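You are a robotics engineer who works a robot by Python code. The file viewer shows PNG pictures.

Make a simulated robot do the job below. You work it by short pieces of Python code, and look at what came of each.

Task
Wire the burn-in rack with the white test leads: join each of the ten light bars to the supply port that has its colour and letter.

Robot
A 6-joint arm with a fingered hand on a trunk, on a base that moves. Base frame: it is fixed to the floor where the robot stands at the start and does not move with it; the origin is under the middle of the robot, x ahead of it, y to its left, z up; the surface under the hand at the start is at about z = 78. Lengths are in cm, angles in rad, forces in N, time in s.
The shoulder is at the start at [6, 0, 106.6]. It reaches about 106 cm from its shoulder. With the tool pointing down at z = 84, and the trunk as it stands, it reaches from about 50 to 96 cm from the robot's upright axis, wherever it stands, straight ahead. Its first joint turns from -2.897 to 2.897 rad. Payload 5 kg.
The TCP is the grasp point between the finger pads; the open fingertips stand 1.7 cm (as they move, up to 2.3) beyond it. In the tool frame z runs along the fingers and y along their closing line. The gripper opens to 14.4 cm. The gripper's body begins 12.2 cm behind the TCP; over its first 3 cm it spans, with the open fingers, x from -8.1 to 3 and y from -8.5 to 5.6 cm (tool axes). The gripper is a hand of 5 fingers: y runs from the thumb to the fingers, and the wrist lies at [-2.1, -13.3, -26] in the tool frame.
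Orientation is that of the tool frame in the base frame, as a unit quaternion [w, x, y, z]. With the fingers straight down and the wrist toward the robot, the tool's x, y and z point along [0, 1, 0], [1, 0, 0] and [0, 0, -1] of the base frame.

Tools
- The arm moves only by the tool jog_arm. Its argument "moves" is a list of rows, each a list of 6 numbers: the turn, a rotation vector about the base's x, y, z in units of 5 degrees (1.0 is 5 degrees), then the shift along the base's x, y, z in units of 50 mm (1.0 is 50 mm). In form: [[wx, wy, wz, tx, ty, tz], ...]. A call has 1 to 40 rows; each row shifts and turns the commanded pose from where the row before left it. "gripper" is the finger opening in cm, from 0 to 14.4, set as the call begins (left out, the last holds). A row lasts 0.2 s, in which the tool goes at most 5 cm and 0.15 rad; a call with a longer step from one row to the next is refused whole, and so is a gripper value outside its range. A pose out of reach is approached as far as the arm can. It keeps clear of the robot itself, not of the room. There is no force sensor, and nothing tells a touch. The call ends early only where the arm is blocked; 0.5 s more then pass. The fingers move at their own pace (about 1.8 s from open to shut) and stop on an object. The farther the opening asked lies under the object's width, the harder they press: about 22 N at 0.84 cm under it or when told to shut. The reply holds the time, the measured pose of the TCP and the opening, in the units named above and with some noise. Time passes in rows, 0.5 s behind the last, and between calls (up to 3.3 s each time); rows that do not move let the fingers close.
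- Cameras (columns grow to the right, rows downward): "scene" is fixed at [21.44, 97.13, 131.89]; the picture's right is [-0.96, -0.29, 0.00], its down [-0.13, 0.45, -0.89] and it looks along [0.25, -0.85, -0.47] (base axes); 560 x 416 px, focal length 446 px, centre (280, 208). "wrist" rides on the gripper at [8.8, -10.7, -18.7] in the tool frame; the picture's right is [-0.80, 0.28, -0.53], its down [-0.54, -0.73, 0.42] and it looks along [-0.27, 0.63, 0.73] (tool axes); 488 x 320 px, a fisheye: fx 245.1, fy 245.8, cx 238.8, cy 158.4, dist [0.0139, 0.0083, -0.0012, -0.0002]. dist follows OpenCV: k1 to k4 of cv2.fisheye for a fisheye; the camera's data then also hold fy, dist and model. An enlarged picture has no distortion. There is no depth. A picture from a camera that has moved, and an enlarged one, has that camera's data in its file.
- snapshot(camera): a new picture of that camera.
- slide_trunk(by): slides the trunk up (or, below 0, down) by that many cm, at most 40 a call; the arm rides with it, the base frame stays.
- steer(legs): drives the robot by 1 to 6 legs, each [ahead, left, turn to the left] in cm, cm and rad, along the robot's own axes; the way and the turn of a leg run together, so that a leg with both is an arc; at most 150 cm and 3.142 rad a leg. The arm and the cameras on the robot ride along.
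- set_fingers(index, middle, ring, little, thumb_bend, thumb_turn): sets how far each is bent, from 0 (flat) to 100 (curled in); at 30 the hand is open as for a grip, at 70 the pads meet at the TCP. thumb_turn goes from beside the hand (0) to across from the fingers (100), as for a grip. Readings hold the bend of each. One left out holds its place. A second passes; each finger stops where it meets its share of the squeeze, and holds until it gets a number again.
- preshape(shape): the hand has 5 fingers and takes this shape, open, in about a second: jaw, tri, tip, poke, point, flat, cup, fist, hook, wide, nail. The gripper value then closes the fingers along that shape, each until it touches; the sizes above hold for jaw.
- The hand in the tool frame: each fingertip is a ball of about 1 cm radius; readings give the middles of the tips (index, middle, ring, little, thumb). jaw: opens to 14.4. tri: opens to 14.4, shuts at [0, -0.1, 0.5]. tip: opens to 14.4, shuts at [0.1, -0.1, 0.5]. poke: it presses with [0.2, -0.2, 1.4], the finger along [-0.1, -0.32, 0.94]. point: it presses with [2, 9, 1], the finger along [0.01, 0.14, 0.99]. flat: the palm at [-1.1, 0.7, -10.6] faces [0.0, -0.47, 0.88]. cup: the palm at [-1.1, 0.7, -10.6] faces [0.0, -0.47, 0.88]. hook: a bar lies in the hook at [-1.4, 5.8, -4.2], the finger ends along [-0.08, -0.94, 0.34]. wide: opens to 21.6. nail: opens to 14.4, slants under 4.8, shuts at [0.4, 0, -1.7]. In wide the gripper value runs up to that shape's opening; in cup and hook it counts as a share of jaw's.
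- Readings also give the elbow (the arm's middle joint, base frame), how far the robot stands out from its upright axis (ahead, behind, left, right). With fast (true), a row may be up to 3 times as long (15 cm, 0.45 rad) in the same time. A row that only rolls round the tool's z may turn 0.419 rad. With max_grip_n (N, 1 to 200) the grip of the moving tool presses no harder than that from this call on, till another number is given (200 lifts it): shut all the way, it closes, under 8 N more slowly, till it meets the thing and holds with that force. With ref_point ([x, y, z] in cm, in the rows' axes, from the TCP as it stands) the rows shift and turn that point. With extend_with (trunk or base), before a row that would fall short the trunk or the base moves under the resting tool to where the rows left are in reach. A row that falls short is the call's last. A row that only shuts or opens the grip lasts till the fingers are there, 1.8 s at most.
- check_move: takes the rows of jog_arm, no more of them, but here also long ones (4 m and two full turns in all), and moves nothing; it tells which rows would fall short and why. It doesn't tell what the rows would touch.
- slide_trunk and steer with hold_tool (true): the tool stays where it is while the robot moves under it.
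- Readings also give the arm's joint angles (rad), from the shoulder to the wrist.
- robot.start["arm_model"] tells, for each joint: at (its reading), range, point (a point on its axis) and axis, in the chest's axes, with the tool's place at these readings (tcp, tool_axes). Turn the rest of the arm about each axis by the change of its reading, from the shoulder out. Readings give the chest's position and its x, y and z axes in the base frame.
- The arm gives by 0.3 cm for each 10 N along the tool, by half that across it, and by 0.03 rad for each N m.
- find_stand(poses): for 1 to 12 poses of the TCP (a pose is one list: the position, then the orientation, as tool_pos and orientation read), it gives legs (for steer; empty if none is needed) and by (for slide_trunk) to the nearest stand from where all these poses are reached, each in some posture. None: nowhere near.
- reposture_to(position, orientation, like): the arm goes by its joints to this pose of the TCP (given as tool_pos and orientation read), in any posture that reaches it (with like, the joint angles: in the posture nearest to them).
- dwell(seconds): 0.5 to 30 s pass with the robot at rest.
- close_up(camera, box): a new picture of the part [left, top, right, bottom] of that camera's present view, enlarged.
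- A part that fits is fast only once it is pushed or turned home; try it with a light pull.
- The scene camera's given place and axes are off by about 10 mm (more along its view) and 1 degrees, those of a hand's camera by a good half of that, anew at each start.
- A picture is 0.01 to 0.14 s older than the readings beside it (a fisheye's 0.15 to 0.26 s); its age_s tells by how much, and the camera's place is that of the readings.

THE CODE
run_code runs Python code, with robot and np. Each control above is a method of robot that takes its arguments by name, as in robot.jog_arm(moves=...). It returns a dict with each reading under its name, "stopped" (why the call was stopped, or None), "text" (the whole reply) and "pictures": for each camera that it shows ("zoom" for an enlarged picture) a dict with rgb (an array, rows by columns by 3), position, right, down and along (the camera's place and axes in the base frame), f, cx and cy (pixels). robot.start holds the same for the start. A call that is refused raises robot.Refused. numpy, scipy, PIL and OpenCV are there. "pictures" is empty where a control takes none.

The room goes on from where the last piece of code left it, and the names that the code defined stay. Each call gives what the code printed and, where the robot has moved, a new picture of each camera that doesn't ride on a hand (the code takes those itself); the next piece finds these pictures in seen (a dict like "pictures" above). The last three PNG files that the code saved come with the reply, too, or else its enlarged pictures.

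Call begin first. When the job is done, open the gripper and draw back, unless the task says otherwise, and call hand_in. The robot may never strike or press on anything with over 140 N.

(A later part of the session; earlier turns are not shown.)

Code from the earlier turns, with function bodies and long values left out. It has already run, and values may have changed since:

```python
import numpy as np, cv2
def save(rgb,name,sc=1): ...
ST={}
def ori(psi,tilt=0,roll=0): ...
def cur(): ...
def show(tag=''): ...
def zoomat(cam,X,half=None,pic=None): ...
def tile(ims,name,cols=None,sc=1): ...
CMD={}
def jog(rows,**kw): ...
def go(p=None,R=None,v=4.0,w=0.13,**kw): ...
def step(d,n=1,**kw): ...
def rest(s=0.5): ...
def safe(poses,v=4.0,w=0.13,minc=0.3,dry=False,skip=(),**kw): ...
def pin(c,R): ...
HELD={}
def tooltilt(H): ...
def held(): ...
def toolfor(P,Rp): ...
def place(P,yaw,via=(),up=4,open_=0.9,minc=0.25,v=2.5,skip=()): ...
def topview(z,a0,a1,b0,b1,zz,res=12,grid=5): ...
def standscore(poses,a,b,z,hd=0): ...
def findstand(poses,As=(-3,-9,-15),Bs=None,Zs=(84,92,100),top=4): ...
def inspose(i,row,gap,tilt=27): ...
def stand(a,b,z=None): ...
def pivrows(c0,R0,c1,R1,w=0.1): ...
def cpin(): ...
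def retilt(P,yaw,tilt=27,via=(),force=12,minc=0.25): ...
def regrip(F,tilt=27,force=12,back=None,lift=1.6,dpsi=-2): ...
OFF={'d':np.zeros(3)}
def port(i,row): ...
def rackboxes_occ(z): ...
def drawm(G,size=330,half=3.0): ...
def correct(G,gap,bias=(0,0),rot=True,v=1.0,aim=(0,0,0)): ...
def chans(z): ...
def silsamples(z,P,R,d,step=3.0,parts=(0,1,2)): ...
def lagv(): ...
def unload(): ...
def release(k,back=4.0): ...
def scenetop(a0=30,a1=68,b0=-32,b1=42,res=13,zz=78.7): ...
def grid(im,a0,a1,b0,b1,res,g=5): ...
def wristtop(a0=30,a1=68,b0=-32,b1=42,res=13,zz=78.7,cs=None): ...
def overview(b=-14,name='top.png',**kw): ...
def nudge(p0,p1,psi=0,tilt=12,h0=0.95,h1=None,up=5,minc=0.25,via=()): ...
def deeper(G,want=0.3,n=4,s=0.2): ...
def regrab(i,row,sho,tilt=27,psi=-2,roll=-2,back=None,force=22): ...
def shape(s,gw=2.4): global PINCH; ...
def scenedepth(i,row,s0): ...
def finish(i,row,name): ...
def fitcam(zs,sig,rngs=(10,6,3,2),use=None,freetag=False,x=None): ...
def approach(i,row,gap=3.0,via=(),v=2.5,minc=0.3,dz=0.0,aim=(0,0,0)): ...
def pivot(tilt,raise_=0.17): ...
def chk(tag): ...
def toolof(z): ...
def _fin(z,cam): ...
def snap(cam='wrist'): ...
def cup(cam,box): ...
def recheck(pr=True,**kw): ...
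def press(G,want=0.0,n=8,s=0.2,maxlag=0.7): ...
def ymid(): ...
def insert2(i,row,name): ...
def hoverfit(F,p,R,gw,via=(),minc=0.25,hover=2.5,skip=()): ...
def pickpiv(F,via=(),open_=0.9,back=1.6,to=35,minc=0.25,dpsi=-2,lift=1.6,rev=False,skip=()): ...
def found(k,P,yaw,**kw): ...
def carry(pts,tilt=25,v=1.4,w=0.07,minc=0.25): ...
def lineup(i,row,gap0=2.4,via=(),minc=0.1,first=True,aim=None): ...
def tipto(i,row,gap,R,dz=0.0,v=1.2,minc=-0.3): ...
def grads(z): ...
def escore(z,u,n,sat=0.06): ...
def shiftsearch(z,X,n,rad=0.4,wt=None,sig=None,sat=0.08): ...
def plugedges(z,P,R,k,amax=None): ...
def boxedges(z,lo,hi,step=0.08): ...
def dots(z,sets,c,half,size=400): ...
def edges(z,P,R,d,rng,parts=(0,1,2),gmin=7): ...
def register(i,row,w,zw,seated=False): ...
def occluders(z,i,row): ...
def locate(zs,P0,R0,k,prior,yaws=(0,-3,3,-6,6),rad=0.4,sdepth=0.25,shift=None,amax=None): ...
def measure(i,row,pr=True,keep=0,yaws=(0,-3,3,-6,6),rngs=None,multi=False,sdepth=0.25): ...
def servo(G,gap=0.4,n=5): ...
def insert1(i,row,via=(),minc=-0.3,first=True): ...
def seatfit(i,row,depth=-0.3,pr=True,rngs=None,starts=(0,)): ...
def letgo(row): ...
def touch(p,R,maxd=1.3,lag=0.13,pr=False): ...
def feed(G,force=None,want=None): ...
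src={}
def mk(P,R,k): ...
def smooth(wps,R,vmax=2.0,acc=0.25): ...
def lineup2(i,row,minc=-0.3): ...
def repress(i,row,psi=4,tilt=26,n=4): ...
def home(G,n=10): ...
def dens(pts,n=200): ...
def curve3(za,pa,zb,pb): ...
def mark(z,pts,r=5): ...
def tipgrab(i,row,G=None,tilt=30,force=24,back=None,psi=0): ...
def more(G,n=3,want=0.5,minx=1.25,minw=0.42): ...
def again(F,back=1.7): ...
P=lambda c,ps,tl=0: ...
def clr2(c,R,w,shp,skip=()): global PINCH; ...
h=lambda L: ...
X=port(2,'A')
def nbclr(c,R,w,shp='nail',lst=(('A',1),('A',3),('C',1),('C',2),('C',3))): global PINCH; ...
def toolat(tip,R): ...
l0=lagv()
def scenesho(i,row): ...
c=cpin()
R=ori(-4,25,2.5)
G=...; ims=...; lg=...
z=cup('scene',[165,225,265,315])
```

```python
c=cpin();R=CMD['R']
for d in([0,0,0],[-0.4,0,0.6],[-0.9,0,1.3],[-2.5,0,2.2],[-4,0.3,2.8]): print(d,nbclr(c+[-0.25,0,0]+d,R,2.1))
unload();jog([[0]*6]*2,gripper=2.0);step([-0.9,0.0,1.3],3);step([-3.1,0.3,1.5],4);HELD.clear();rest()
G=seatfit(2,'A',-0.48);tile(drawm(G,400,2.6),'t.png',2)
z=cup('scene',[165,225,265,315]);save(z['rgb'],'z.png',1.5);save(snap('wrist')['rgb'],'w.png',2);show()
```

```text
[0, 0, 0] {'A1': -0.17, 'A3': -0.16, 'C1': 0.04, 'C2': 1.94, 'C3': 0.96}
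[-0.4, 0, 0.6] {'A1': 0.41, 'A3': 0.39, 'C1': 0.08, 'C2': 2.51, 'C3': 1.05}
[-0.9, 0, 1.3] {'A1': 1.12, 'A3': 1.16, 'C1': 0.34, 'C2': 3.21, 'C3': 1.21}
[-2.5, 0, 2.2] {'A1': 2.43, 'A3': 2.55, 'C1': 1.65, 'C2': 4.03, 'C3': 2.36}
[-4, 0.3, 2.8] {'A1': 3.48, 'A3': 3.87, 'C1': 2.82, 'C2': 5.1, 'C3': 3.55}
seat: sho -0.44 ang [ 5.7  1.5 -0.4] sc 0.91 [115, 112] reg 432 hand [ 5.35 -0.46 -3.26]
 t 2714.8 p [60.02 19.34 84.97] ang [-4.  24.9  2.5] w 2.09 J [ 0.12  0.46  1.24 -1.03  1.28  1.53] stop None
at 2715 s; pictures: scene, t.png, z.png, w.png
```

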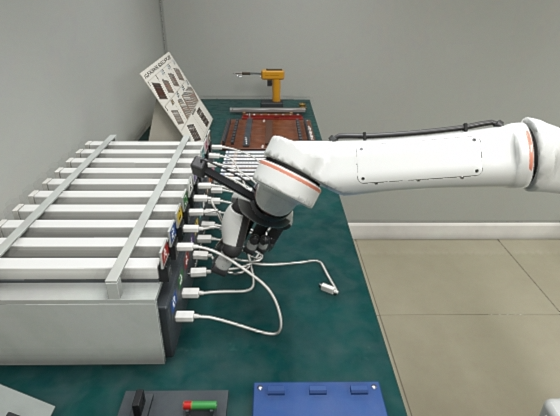

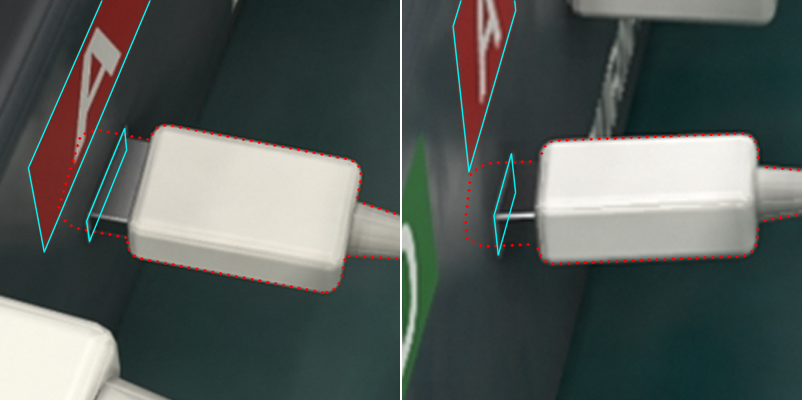

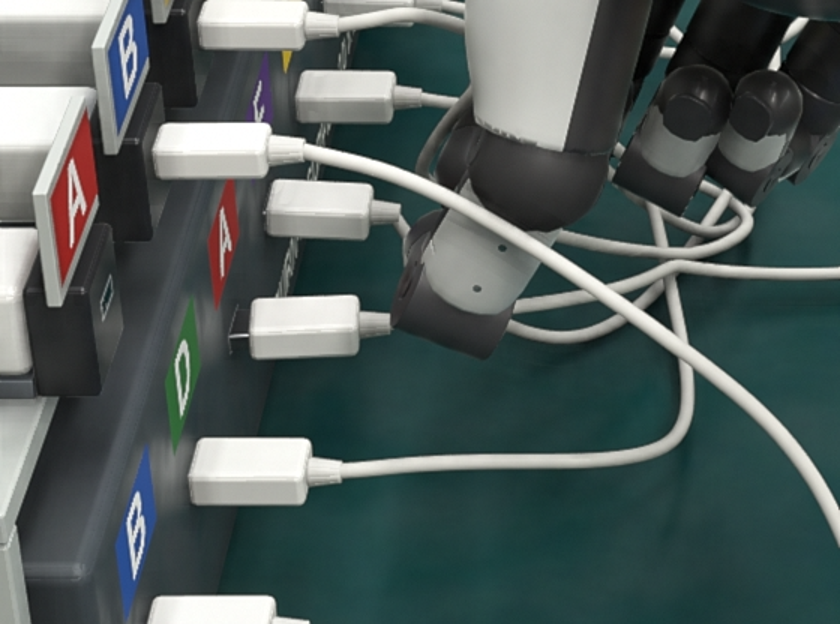

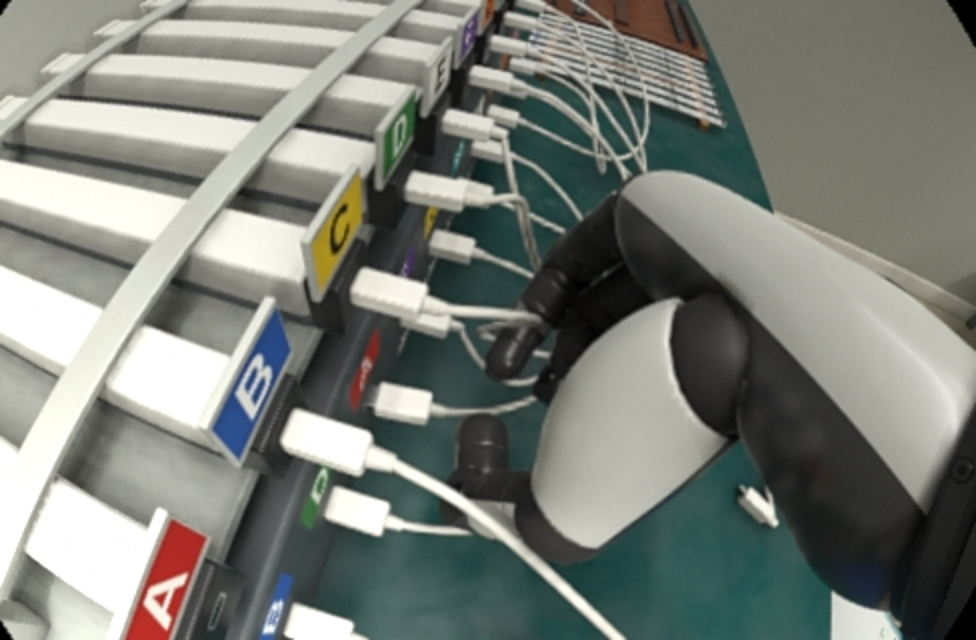

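```python
R=ori(0,26)
safe([(pin([55.5,20.5,86.8],R),R)],v=0.8,w=0.04);rest();w1=snap('wrist')['rgb']
z1=cup('scene',[165,215,305,320])['rgb']
tile([w1,z1],'t.png',2,1.4);show()
```

```text
t 2716.9 p [56.03 20.27 85.13] ang [ 0.1 26.   0.1] w 2.07 J [ 0.12  0.3   1.48 -1.04  1.14  1.6 ] stop None
at 2717 s; pictures: scene, t.png
```

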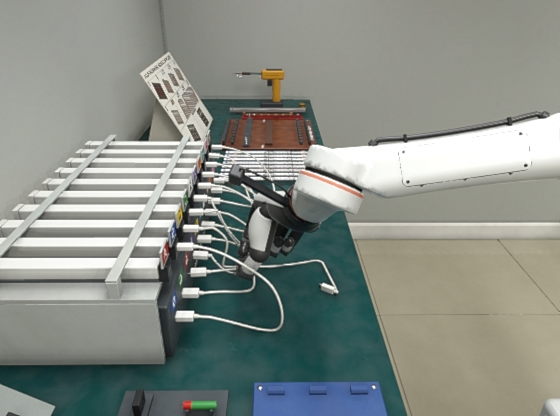

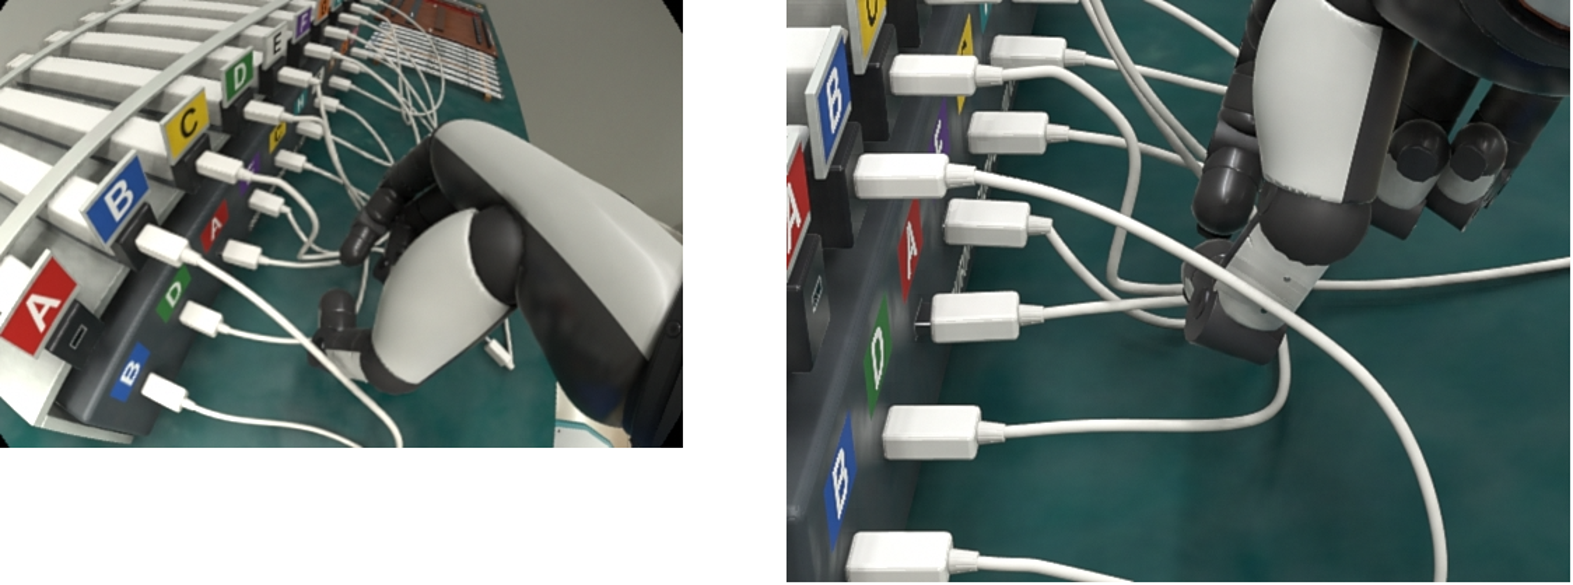

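```python
R=ori(0,28)
safe([(pin([50,20.5,88.5],R),R),(pin([44,20.5,92],R),R)],v=1.5,w=0.04);rest()
shape('tip',2.5);rest()
zs_=cup('scene',[165,215,305,320]);zw_=zoomat('wrist',[58,18,86],half=60)
save(zw_['rgb'],'zw.png',2);save(zs_['rgb'],'zs.png',2);show()
```

```text
t 2723.7 p [44.4  20.46 90.32] ang [ 0.2 27.6 -0.2] w 2.36 J [ 0.15 -0.05  1.79 -1.02  1.13  1.56] stop None
at 2724 s; pictures: scene, zw.png, zs.png
```

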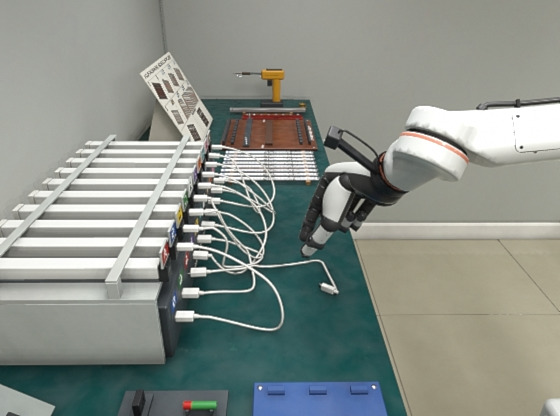

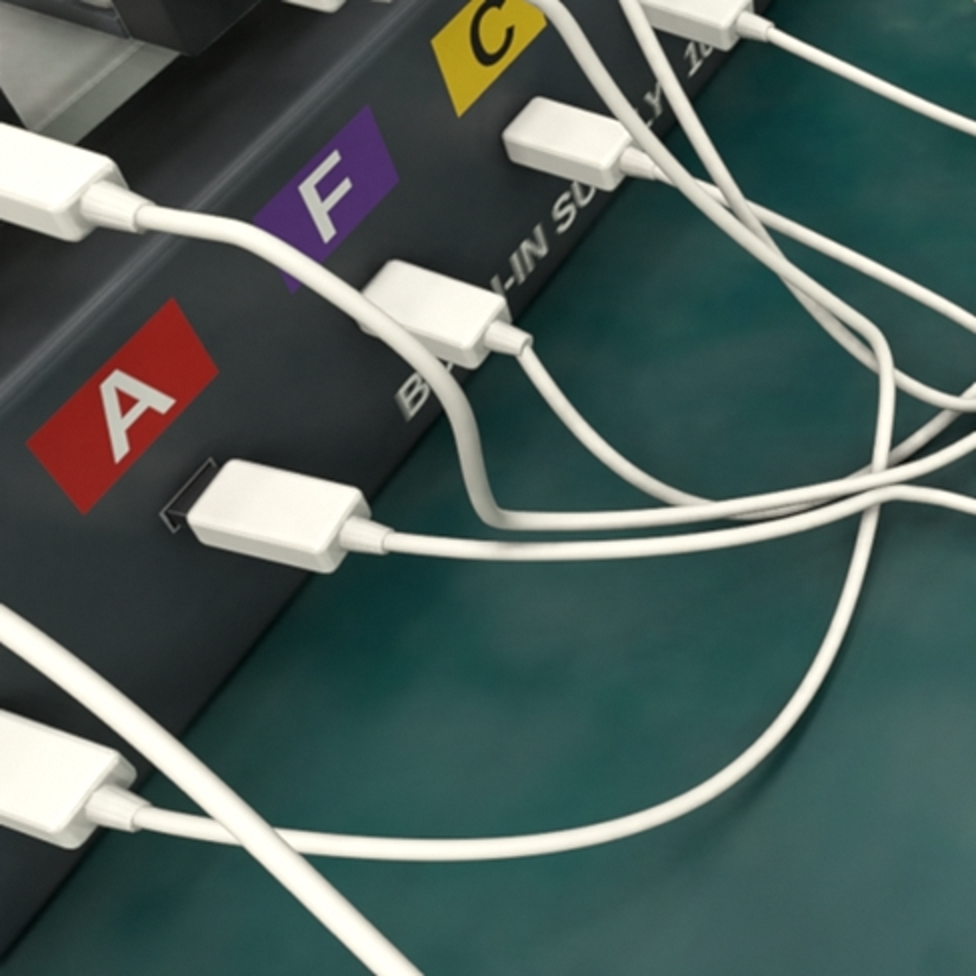

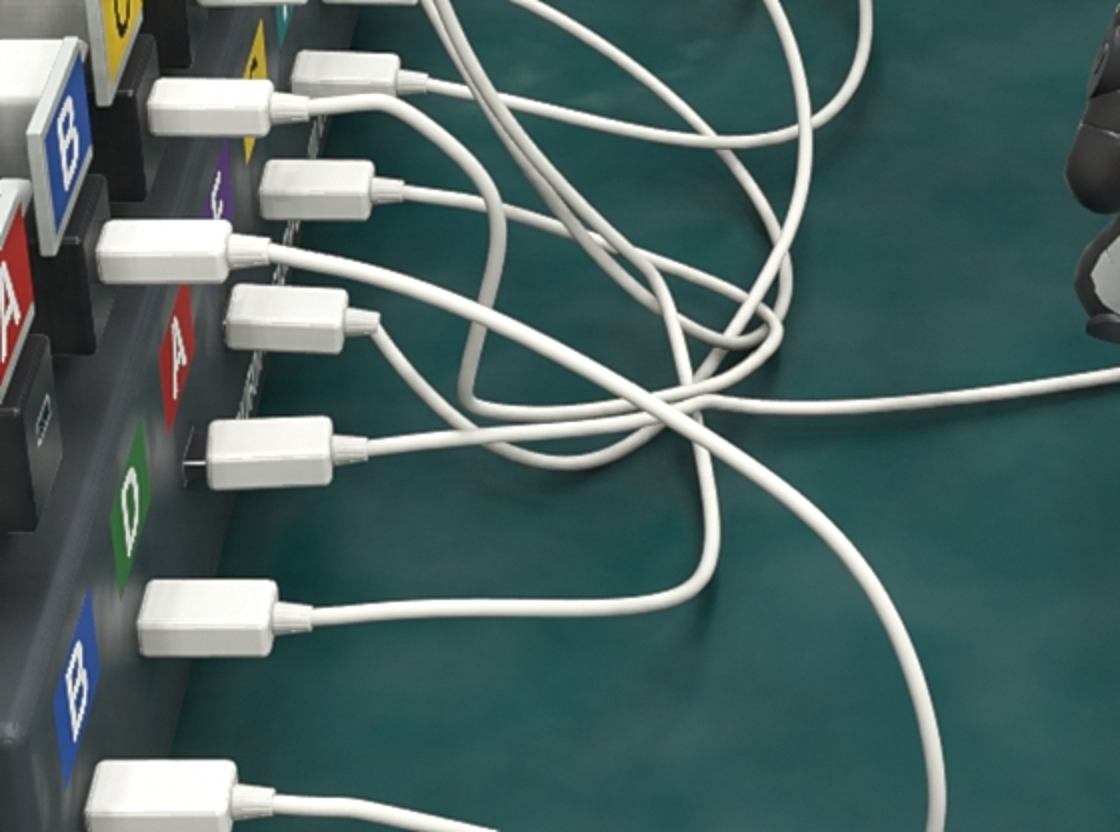

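```python
print('C');curve3(zw_,h([(140,217),(240,233),(330,285),(420,360),(462,430),(480,500),(505,520),(620,520),(760,505),(880,478),(970,440)]),zs_,h([(310,105),(385,102),(440,135),(490,195),(495,260),(472,350),(468,400),(520,413),(620,408),(710,385),(770,345)]))
print('A');curve3(zw_,h([(390,542),(520,552),(680,542),(800,520),(890,492),(970,503)]),zs_,h([(370,447),(480,435),(600,425),(680,408),(715,402),(850,406),(1100,378)]))
```

```text
C
[ 70. 109.] []
[108. 112.] [array([60.9, 19.5, 93. ])]
[142. 128.] [array([60. , 19.4, 92.6])]
[174. 149.] [array([59.2, 19.4, 91.9])]
[203. 173.] [array([58.5, 19.3, 91. ])]
[227. 203.] [array([58.2, 19.3, 89.6])]
[236. 240.] [array([58.6, 19.3, 87.2])]
[263. 263.] [array([59. , 18.2, 84. ])]
[301. 262.] [array([58.2, 17.1, 83. ])]
[339. 256.] [array([57.3, 15.9, 82.1])]
[377. 253.] [array([56.3, 14.8, 81.4])]
[414. 246.] [array([55.2, 13.5, 80.7])]
[450. 235.] [array([54.2, 11.8, 80. ])]
[485. 220.] [array([53.3,  9.8, 79.1])]
A
[195. 271.] []
[217. 274.] [array([60.6, 19. , 83.6])]
[240. 276.] [array([59.8, 18.7, 83.4])]
[263. 276.] [array([59.1, 18.3, 83.2])]
[285. 275.] [array([58.5, 17.9, 83. ])]
[308. 274.] [array([57.9, 17.3, 82.6])]
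[330. 272.] [array([57.2, 16.8, 82.2])]
[353. 269.] [array([56.6, 16.1, 81.9])]
[375. 266.] [array([56. , 15.5, 81.6])]
[397. 261.] [array([55.4, 14.7, 81.2])]
[419. 254.] [array([54.9, 13.7, 80.6])]
[440. 247.] [array([54.3, 12.6, 80. ])]
[462. 245.] [array([53.5, 12. , 79.7])]
[485. 252.] [array([52.4, 12. , 79.7])]
at 2724 s; pictures: none, as the robot has not moved
```

```python
s_=open('lib24.py').read().replace("psi=0):","psi=0,roll=-2):").replace("R=ori(psi,tilt,-2)","R=ori(psi,tilt,roll)").replace("v=2,skip=skip","v=1,skip=skip")
open('lib25.py','w').write(s_);exec(compile(s_,'lib25.py','exec'))
R=ori(0,30,0)
safe([(pin([52,19.6,87.5],R),R),(pin([58.5,19.4,86.8],R),R)],v=1.3,w=0.05,gripper=2.6);rest()
G=seatfit(2,'A',-0.44);tile(drawm(G,400,2.6),'t.png',2)
z=cup('scene',[165,225,265,315]);save(z['rgb'],'z.png',1.5);save(snap('wrist')['rgb'],'w.png',2);show()
print(nbclr(X+[-1.85,0,0],ori(2,30,0),1.5,'tip'))
```

```text
seat: sho -0.45 ang [ 5.7  1.4 -0.4] sc 0.93 [94, 113] reg 581 hand [ 6.29 -0.49 -3.43]
 t 2727.2 p [58.44 19.18 86.81] ang [ 0.2 29.8  0.2] w 2.36 J [ 0.13  0.33  1.42 -1.03  1.09  1.63] stop None
{'A1': 1.2, 'A3': 1.11, 'C1': 1.38, 'C2': 3.05, 'C3': 1.08}
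at 2727 s; pictures: scene, t.png, z.png, w.png
```

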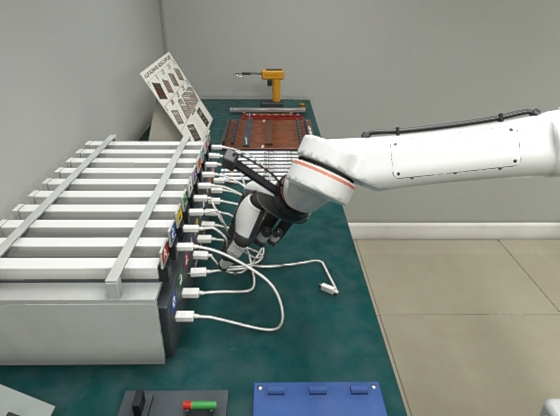

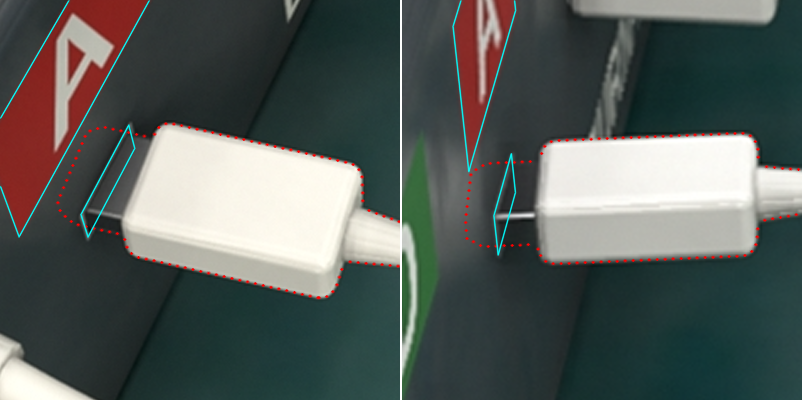

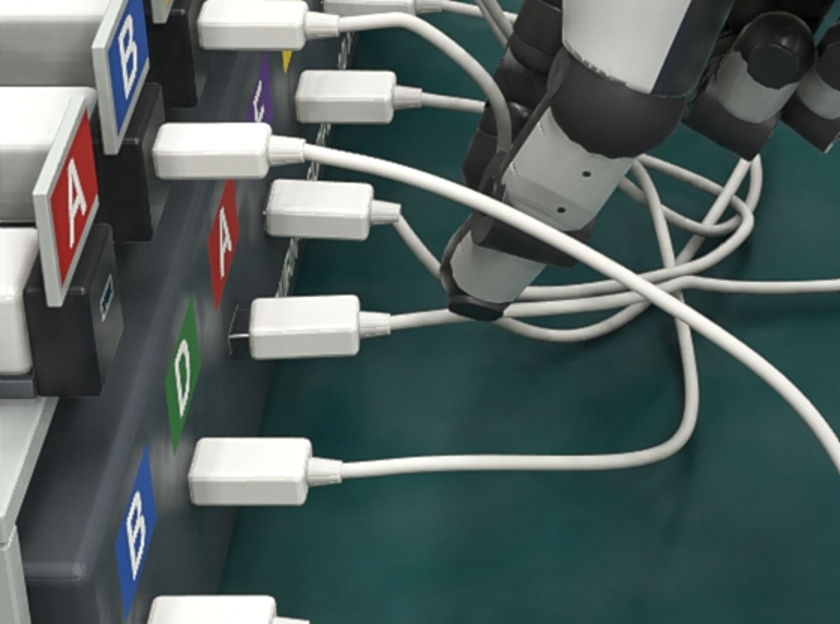

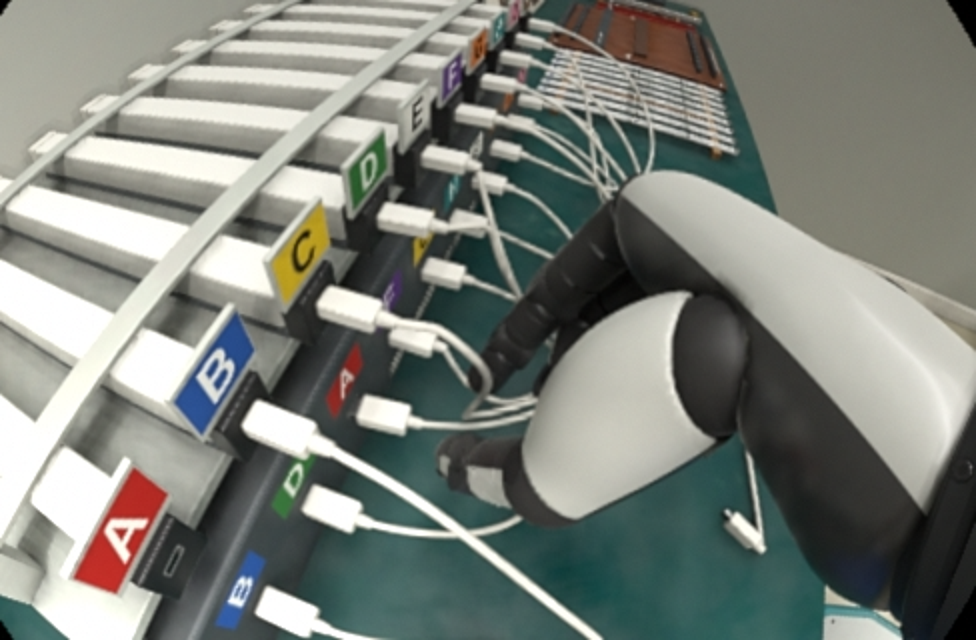

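```python
OFF['d']=G['off'];R=ori(3,30,0);c=G['P']+G['R']@[-1.85,0,0]-OFF['d'];print(c.round(2))
safe([(pin(c+[-0.6,0.08,2.0],R),R)],v=0.8,w=0.04,minc=0.1);go(pin(c+[0,0.1,0.1],R),R,v=0.5);rest()
G=seatfit(2,'A',-0.44);tile(drawm(G,400,3.2),'t.png',2)
z=cup('scene',[165,225,265,315]);save(z['rgb'],'z.png',1.5);save(snap('wrist')['rgb'],'w.png',2);show()
```

```text
[63.1  19.39 83.35]
seat: sho -0.43 ang [5.4 0.6 0.1] sc 0.65 [105, 44] reg -0.59 hand [ 1.87 -0.25 -0.03]
 t 2730.9 p [62.98 19.47 83.5 ] ang [ 2.9 29.7  0.1] w 2.39 J [ 0.14  0.46  1.32 -1.    1.03  1.62] stop None
at 2731 s; pictures: scene, t.png, z.png, w.png
```

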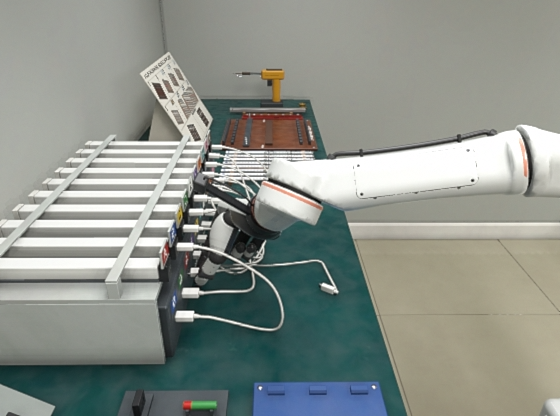

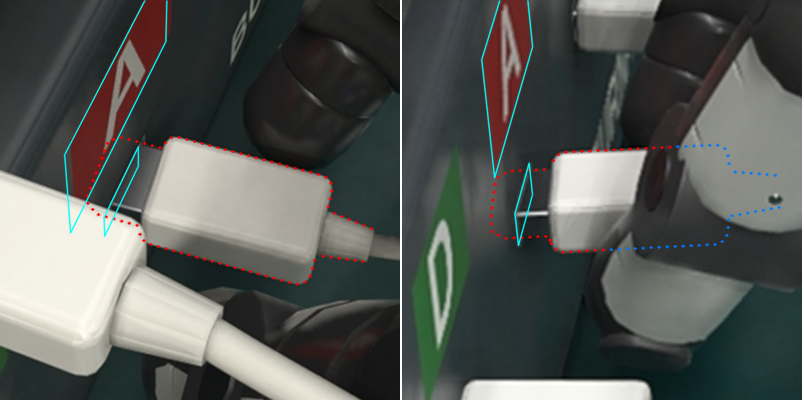

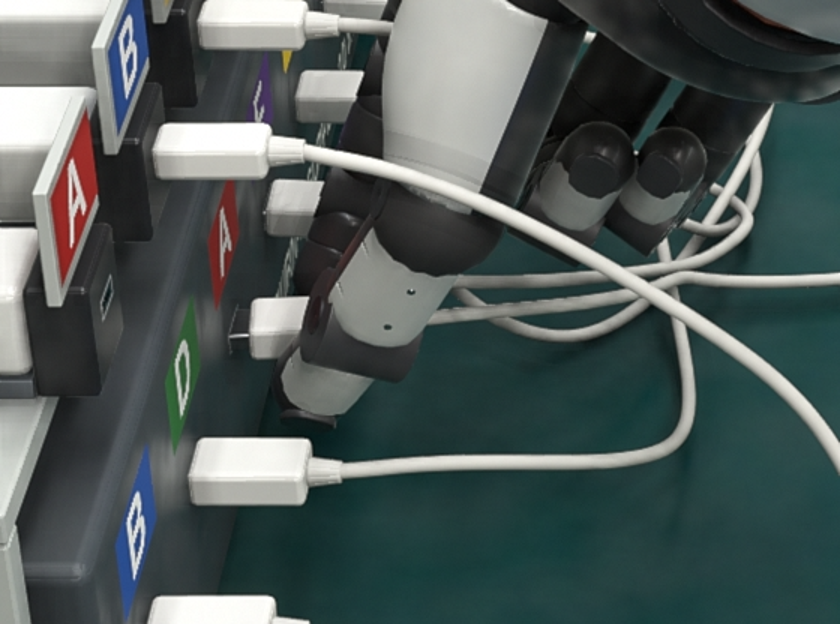

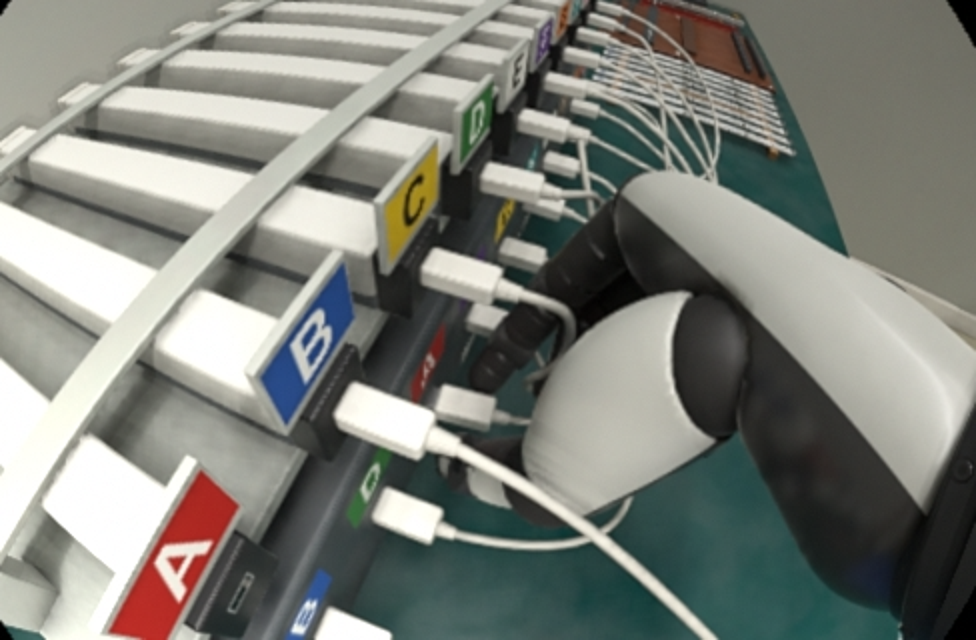

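```python
log=[]
for j in range(4):
    Gs=[seatfit(2,'A',G['sho'][0],pr=False) for _ in range(2)];G=Gs[-1]
    e=np.mean([g['pin'] for g in Gs],0)-[1.85,-0.08,-0.04];log.append(e.round(2))
    if abs(e[0])<0.15 and abs(e[1])<0.065 and abs(e[2])<0.1: break
    if np.abs(e).max()>0.6: raise RuntimeError(e)
    step(G['R']@(e*[0.9,0.8,0.8]));rest()
jog([[0]*6]*3,gripper=0,max_grip_n=5);rest();w1=ST['r']['grip_width'];print(*log,w1)
assert w1>0.95
jog([[0]*6]*2,gripper=0,max_grip_n=24);rest();print(ST['r']['grip_width'])
G=seatfit(2,'A',G['sho'][0])
G=home(G)
tile(drawm(G,400,3.2),'t.png',2)
z=cup('scene',[165,225,265,315]);save(z['rgb'],'z.png',1.5);show()
```

```text
Traceback (most recent call last):
  File "code343", line 6, in <module>
    if np.abs(e).max()>0.6: raise RuntimeError(e)
                            ^^^^^^^^^^^^^^^^^^^^^
RuntimeError: [ 0.267 -0.67   0.353]
at 2733 s; pictures: scene, 6920_zoom.png, 6921_zoom.png, 6923_zoom.png
```

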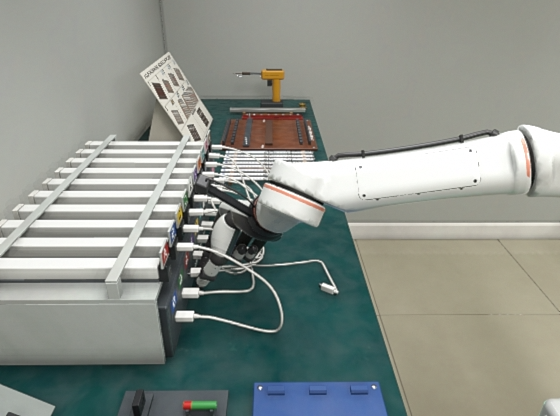

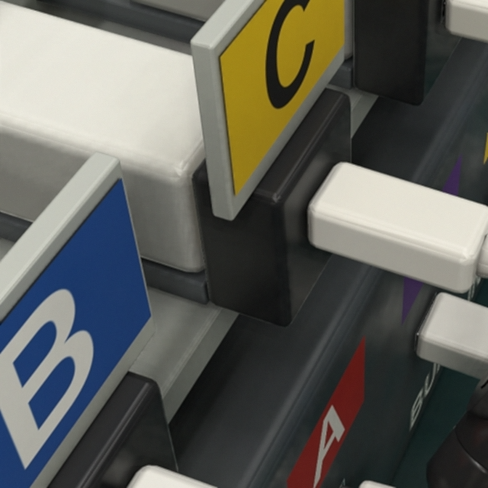

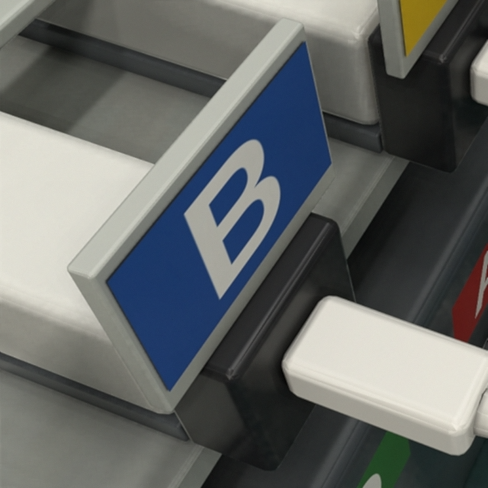

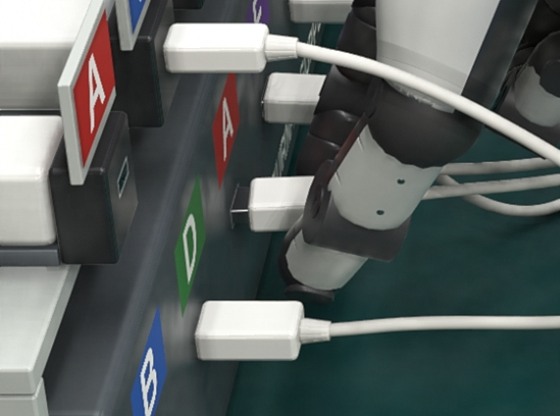

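```python
print(log,[ (g['pin'].round(2),g['sho'].round(2),g['ang'].round(0),g['inl'],g['off'].round(2)) for g in Gs]);show()
tile(drawm(Gs[0],400,3.2)+drawm(Gs[1],400,3.2),'t.png',2)
```

```text
[array([ 0.02, -0.17,  0.01]), array([-0.31,  0.46, -0.19]), array([ 0.27, -0.67,  0.35])] [(array([ 2.12, -0.75,  0.32]), array([-0.42, -0.04, -0.01]), array([ 6.,  2., -0.]), [43, 57], array([ 0.06,  0.26, -0.16])), (array([ 2.12, -0.75,  0.31]), array([-0.42, -0.05, -0.01]), array([ 6.,  2., -0.]), [42, 58], array([ 0.06,  0.26, -0.16]))]
 t 2733.3 p [62.82 19.74 83.47] ang [ 2.9 29.7  0.1] w 2.39 J [ 0.13  0.45  1.33 -1.01  1.03  1.63] stop None
at 2733 s; pictures: t.png
```

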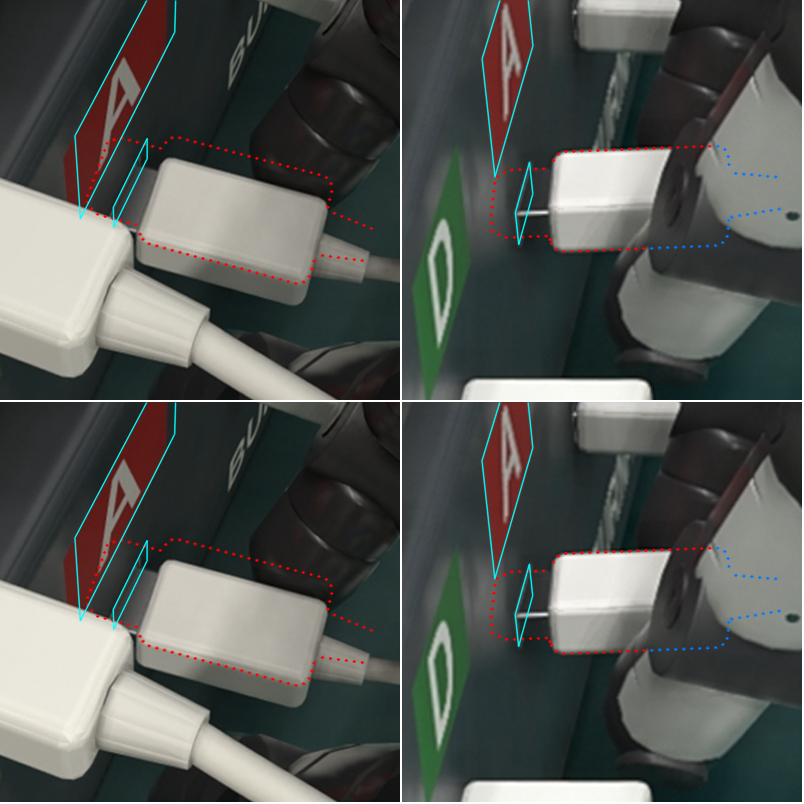

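```python
s_=src['register'][1].replace("if nr>=380: return x,nr","if nr>=REG['n']: return x,nr").replace("    j=i if row","    if not REG['fb']: return x0,-nr if cam[0]<X[0]-0.9 else 0\n    j=i if row")
REG=dict(n=200,fb=False)
open('lib26.py','w').write(s_);exec(compile(s_,'lib26.py','exec'))
OFF['d']=np.array([-0.15,0.02,0.0]);ims=[]
for j in range(2):
    G=seatfit(2,'A',-0.43);print(G['off'].round(2));ims+=drawm(G,400,3.2)
tile(ims,'t.png',2)
```

```text
seat: sho -0.43 ang [ 5.3  1.3 -0.4] sc 0.85 [117, 55] reg 318 hand [ 2.11 -0.44  0.18]
[ 0.08 -0.02  0.  ]
seat: sho -0.43 ang [ 5.2  1.2 -0.5] sc 0.84 [119, 54] reg 325 hand [ 2.11 -0.44  0.18]
[ 0.07 -0.02  0.01]
at 2733 s; pictures: t.png
```

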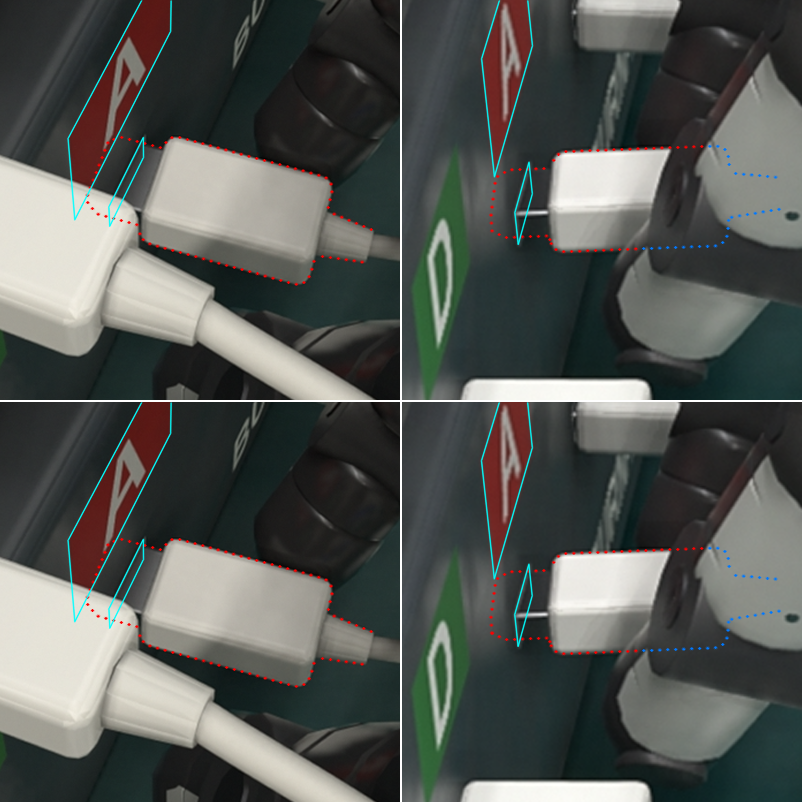

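```python
log=[];OFF['d']=np.array([-0.05,0,0.0])
for j in range(4):
    Gs=[seatfit(2,'A',G['sho'][0],pr=False) for _ in range(2)];G=Gs[-1]
    e=np.mean([g['pin'] for g in Gs],0)-[1.85,-0.08,-0.04];log.append((e.round(2),G['inl']))
    if min(g['inl'][0] for g in Gs)<70: raise RuntimeError(str(log))
    if abs(e[0])<0.15 and abs(e[1])<0.065 and abs(e[2])<0.1: break
    if np.abs(e).max()>0.6: raise RuntimeError(e)
    step(G['R']@(e*[0.9,0.8,0.8]));rest()
jog([[0]*6]*3,gripper=0,max_grip_n=5);rest();w1=ST['r']['grip_width'];print(*log,w1)
assert w1>0.95
jog([[0]*6]*2,gripper=0,max_grip_n=24);rest();print(ST['r']['grip_width'])
G=seatfit(2,'A',G['sho'][0])
G=home(G)
tile(drawm(G,400,3.2),'t.png',2)
z=cup('scene',[165,225,265,315]);save(z['rgb'],'z.png',1.5);show()
```

```text
(array([ 0.25, -0.34,  0.25]), [121, 54]) (array([ 0.04, -0.07,  0.04]), [112, 48]) (array([-0.04,  0.04,  0.06]), [117, 44]) 0.75
Traceback (most recent call last):
  File "code346", line 10, in <module>
    assert w1>0.95
           ^^^^^^^
AssertionError
at 2738 s; pictures: scene, 6973_zoom.png, 6974_zoom.png, 6976_zoom.png
```

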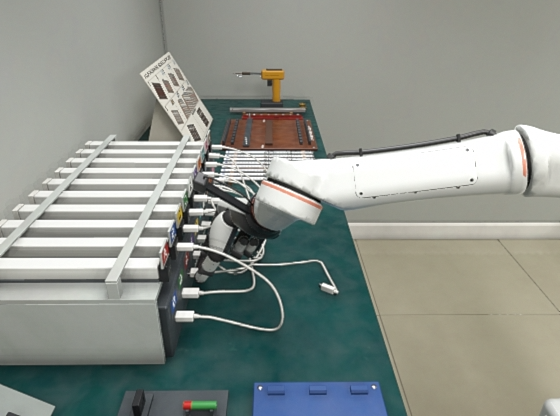

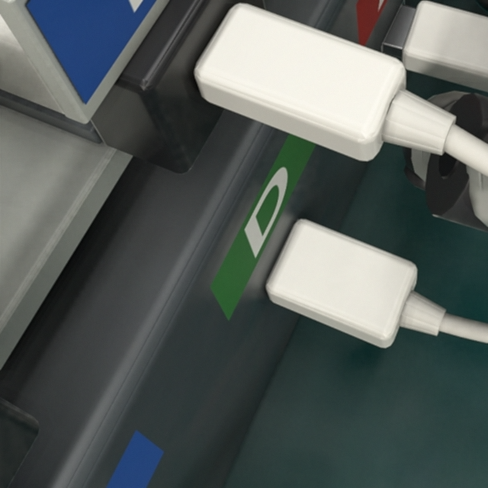

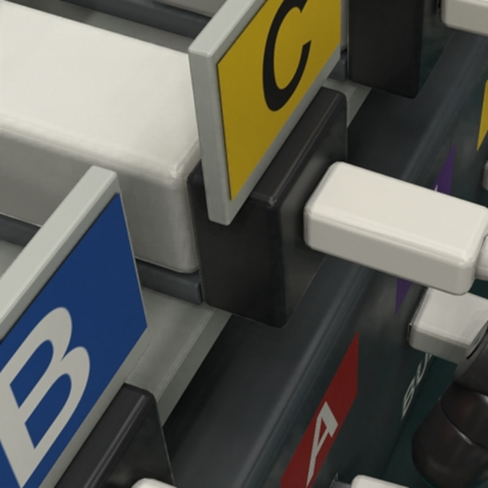

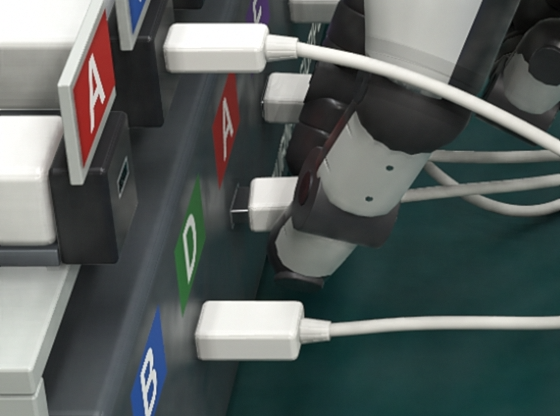

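```python
G=seatfit(2,'A',-0.43);show();print({k:v for k,v in ST['r'].items() if 'tip' in k.lower() or 'bend' in k.lower() or 'finger' in k.lower()})
a=zoomat('wrist',X+[-2.2,0,0],half=34);b=zoomat('scene',X+[-2.2,0,0],half=16)
tile([a['rgb'],b['rgb']],'t.png',2,1.4)
```

```text
seat: sho -0.44 ang [3.  2.2 0.2] sc 0.82 [55, 40] reg 257 hand [ 1.81  0.07 -0.07]
 t 2738.0 p [62.95 19.27 83.66] ang [ 2.9 29.7  0.1] w 0.75 J [ 0.14  0.46  1.31 -1.    1.03  1.62] stop None
{'bend': [65.0, 99.0, 100.0, 100.0, 67.0, 100.0], 'fingertips': [[0.09, 1.47, 0.58], [-1.23, -0.29, -8.02], [-3.53, -0.7, -9.07], [-5.14, -0.93, -9.79], [0.04, -1.72, 0.54]]}
at 2738 s; pictures: t.png
```

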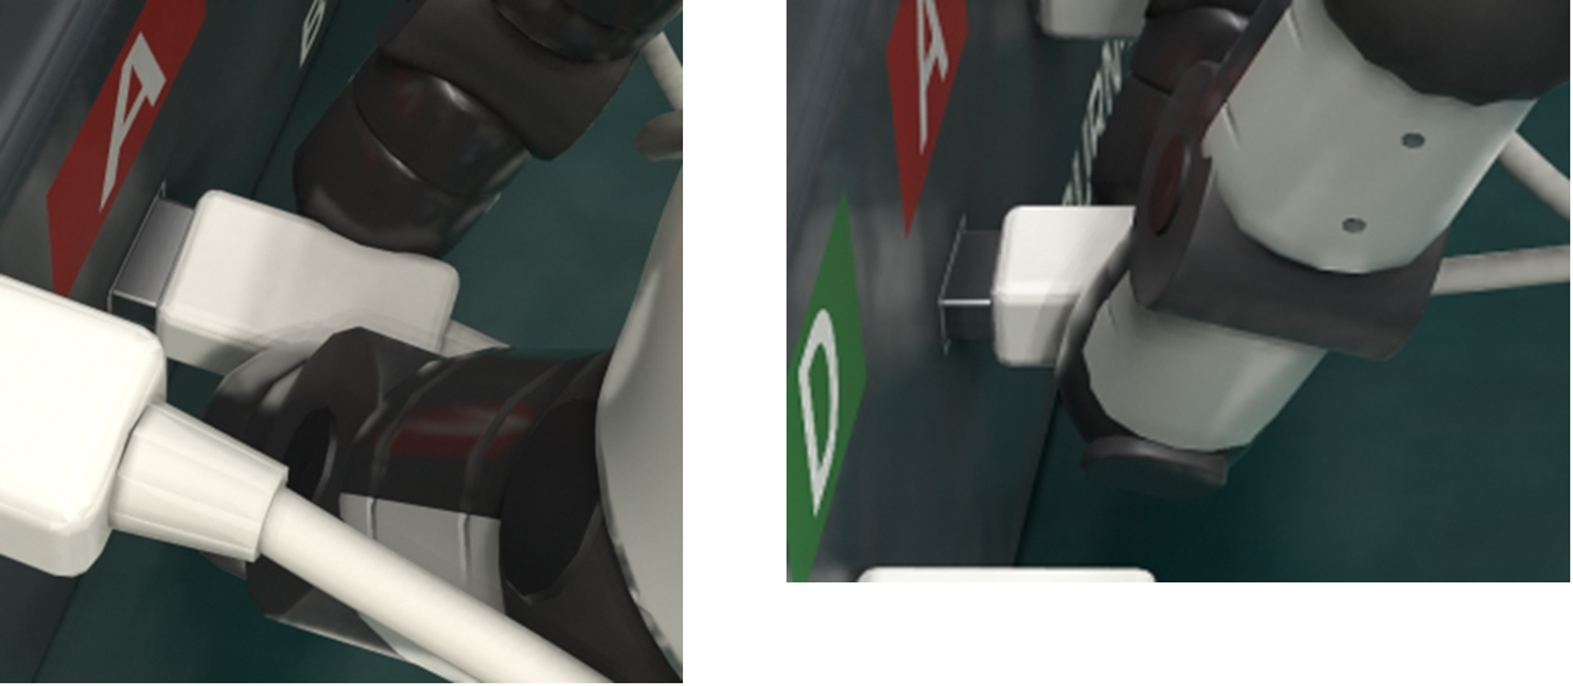

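```python
jog([[0]*6]*2,gripper=0,max_grip_n=24);rest();print(ST['r']['grip_width'],ST['r']['fingertips'][0],ST['r']['fingertips'][4])
G=seatfit(2,'A',G['sho'][0])
G=home(G,n=6)
tile(drawm(G,400,3.2),'t.png',2)
z=cup('scene',[165,225,265,315]);save(z['rgb'],'z.png',1.5);show()
```

```text
0.54 [0.24, 1.47, 0.64] [0.0, -1.55, 0.38]
seat: sho -0.44 ang [ 7.4  3.1 -0.5] sc 0.77 [61, 39] reg 266 hand [ 1.89 -0.03 -0.07]
push (lag shoulder yaw pitch inl) (-0.07 -0.44 6 2 [54, 39]) (-0.06 -0.44 5 2 [51, 36]) (-0.28 -0.44 4 1 [49, 31]) (-0.09 -0.20 7 -1 [37, 21]) (-0.21 -0.19 8 -1 [29, 18]) (-0.40 -0.18 8 -2 [36, 13]) hand [ 1.4  -0.34 -0.01]
 t 2746.6 p [63.67 19.48 83.76] ang [ 2.3 29.5  0.1] w 0.47 J [ 0.13  0.49  1.27 -1.01  1.06  1.61] stop None
at 2747 s; pictures: scene, t.png, z.png
```

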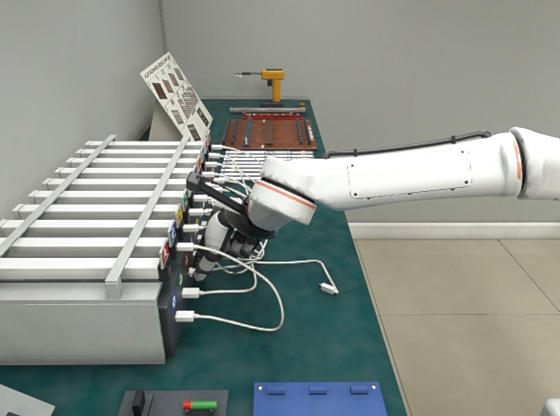

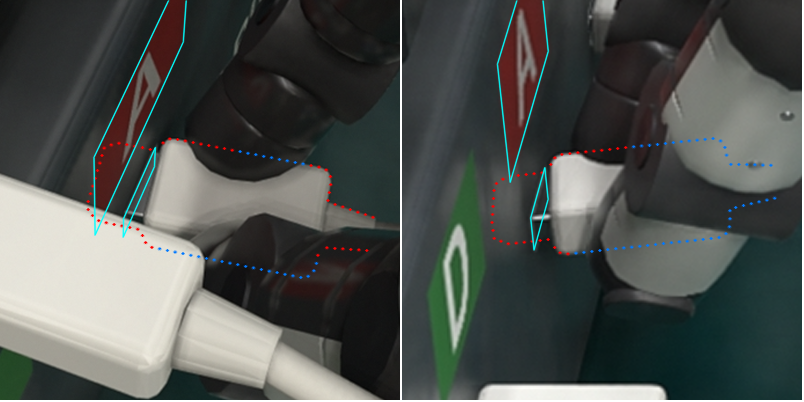

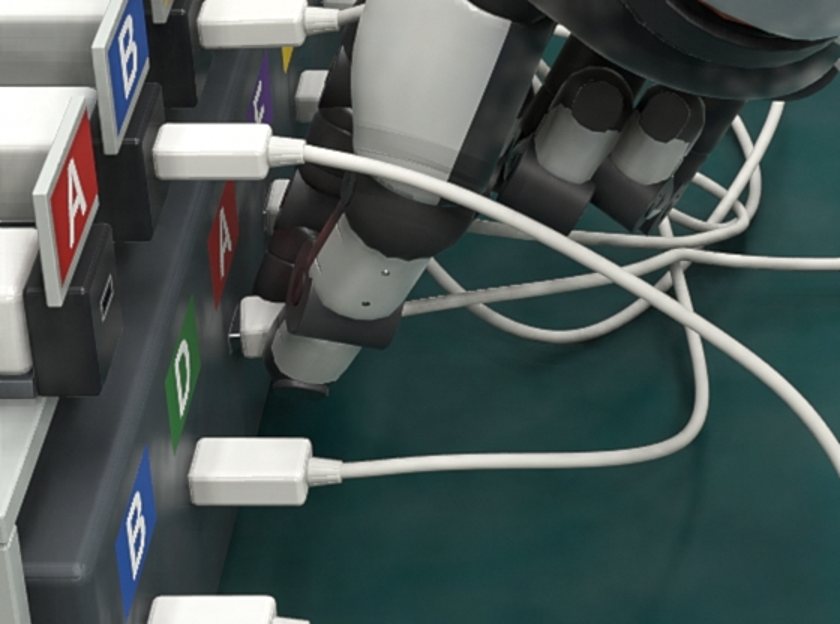

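```python
unload();jog([[0]*6]*2,gripper=2.6);rest()
R=ori(-4,30,0);c=X+[-2.2,-0.05,0.15]
print(nbclr(c,R,2.6,'tip'))
go(pin(c,R),R,v=0.3,w=0.03);rest()
G=seatfit(2,'A',-0.18);G=seatfit(2,'A',-0.18)
tile(drawm(G,400,3.2),'t.png',2);show()
```

```text
{'A1': 0.88, 'A3': 0.96, 'C1': 1.09, 'C2': 3.31, 'C3': 1.82}
seat: sho -0.19 ang [ 5.5 -2.8 -0.9] sc 0.79 [105, 31] reg 329 hand [ 2.07 -0.17 -0.  ]
seat: sho -0.19 ang [ 5.5 -2.9 -0.6] sc 0.79 [100, 29] reg 335 hand [ 2.07 -0.17  0.  ]
 t 2750.9 p [63.02 19.41 83.73] ang [-3.9 30.1  0.2] w 2.71 J [ 0.1   0.5   1.25 -1.09  1.17  1.7 ] stop None
at 2751 s; pictures: scene, t.png
```

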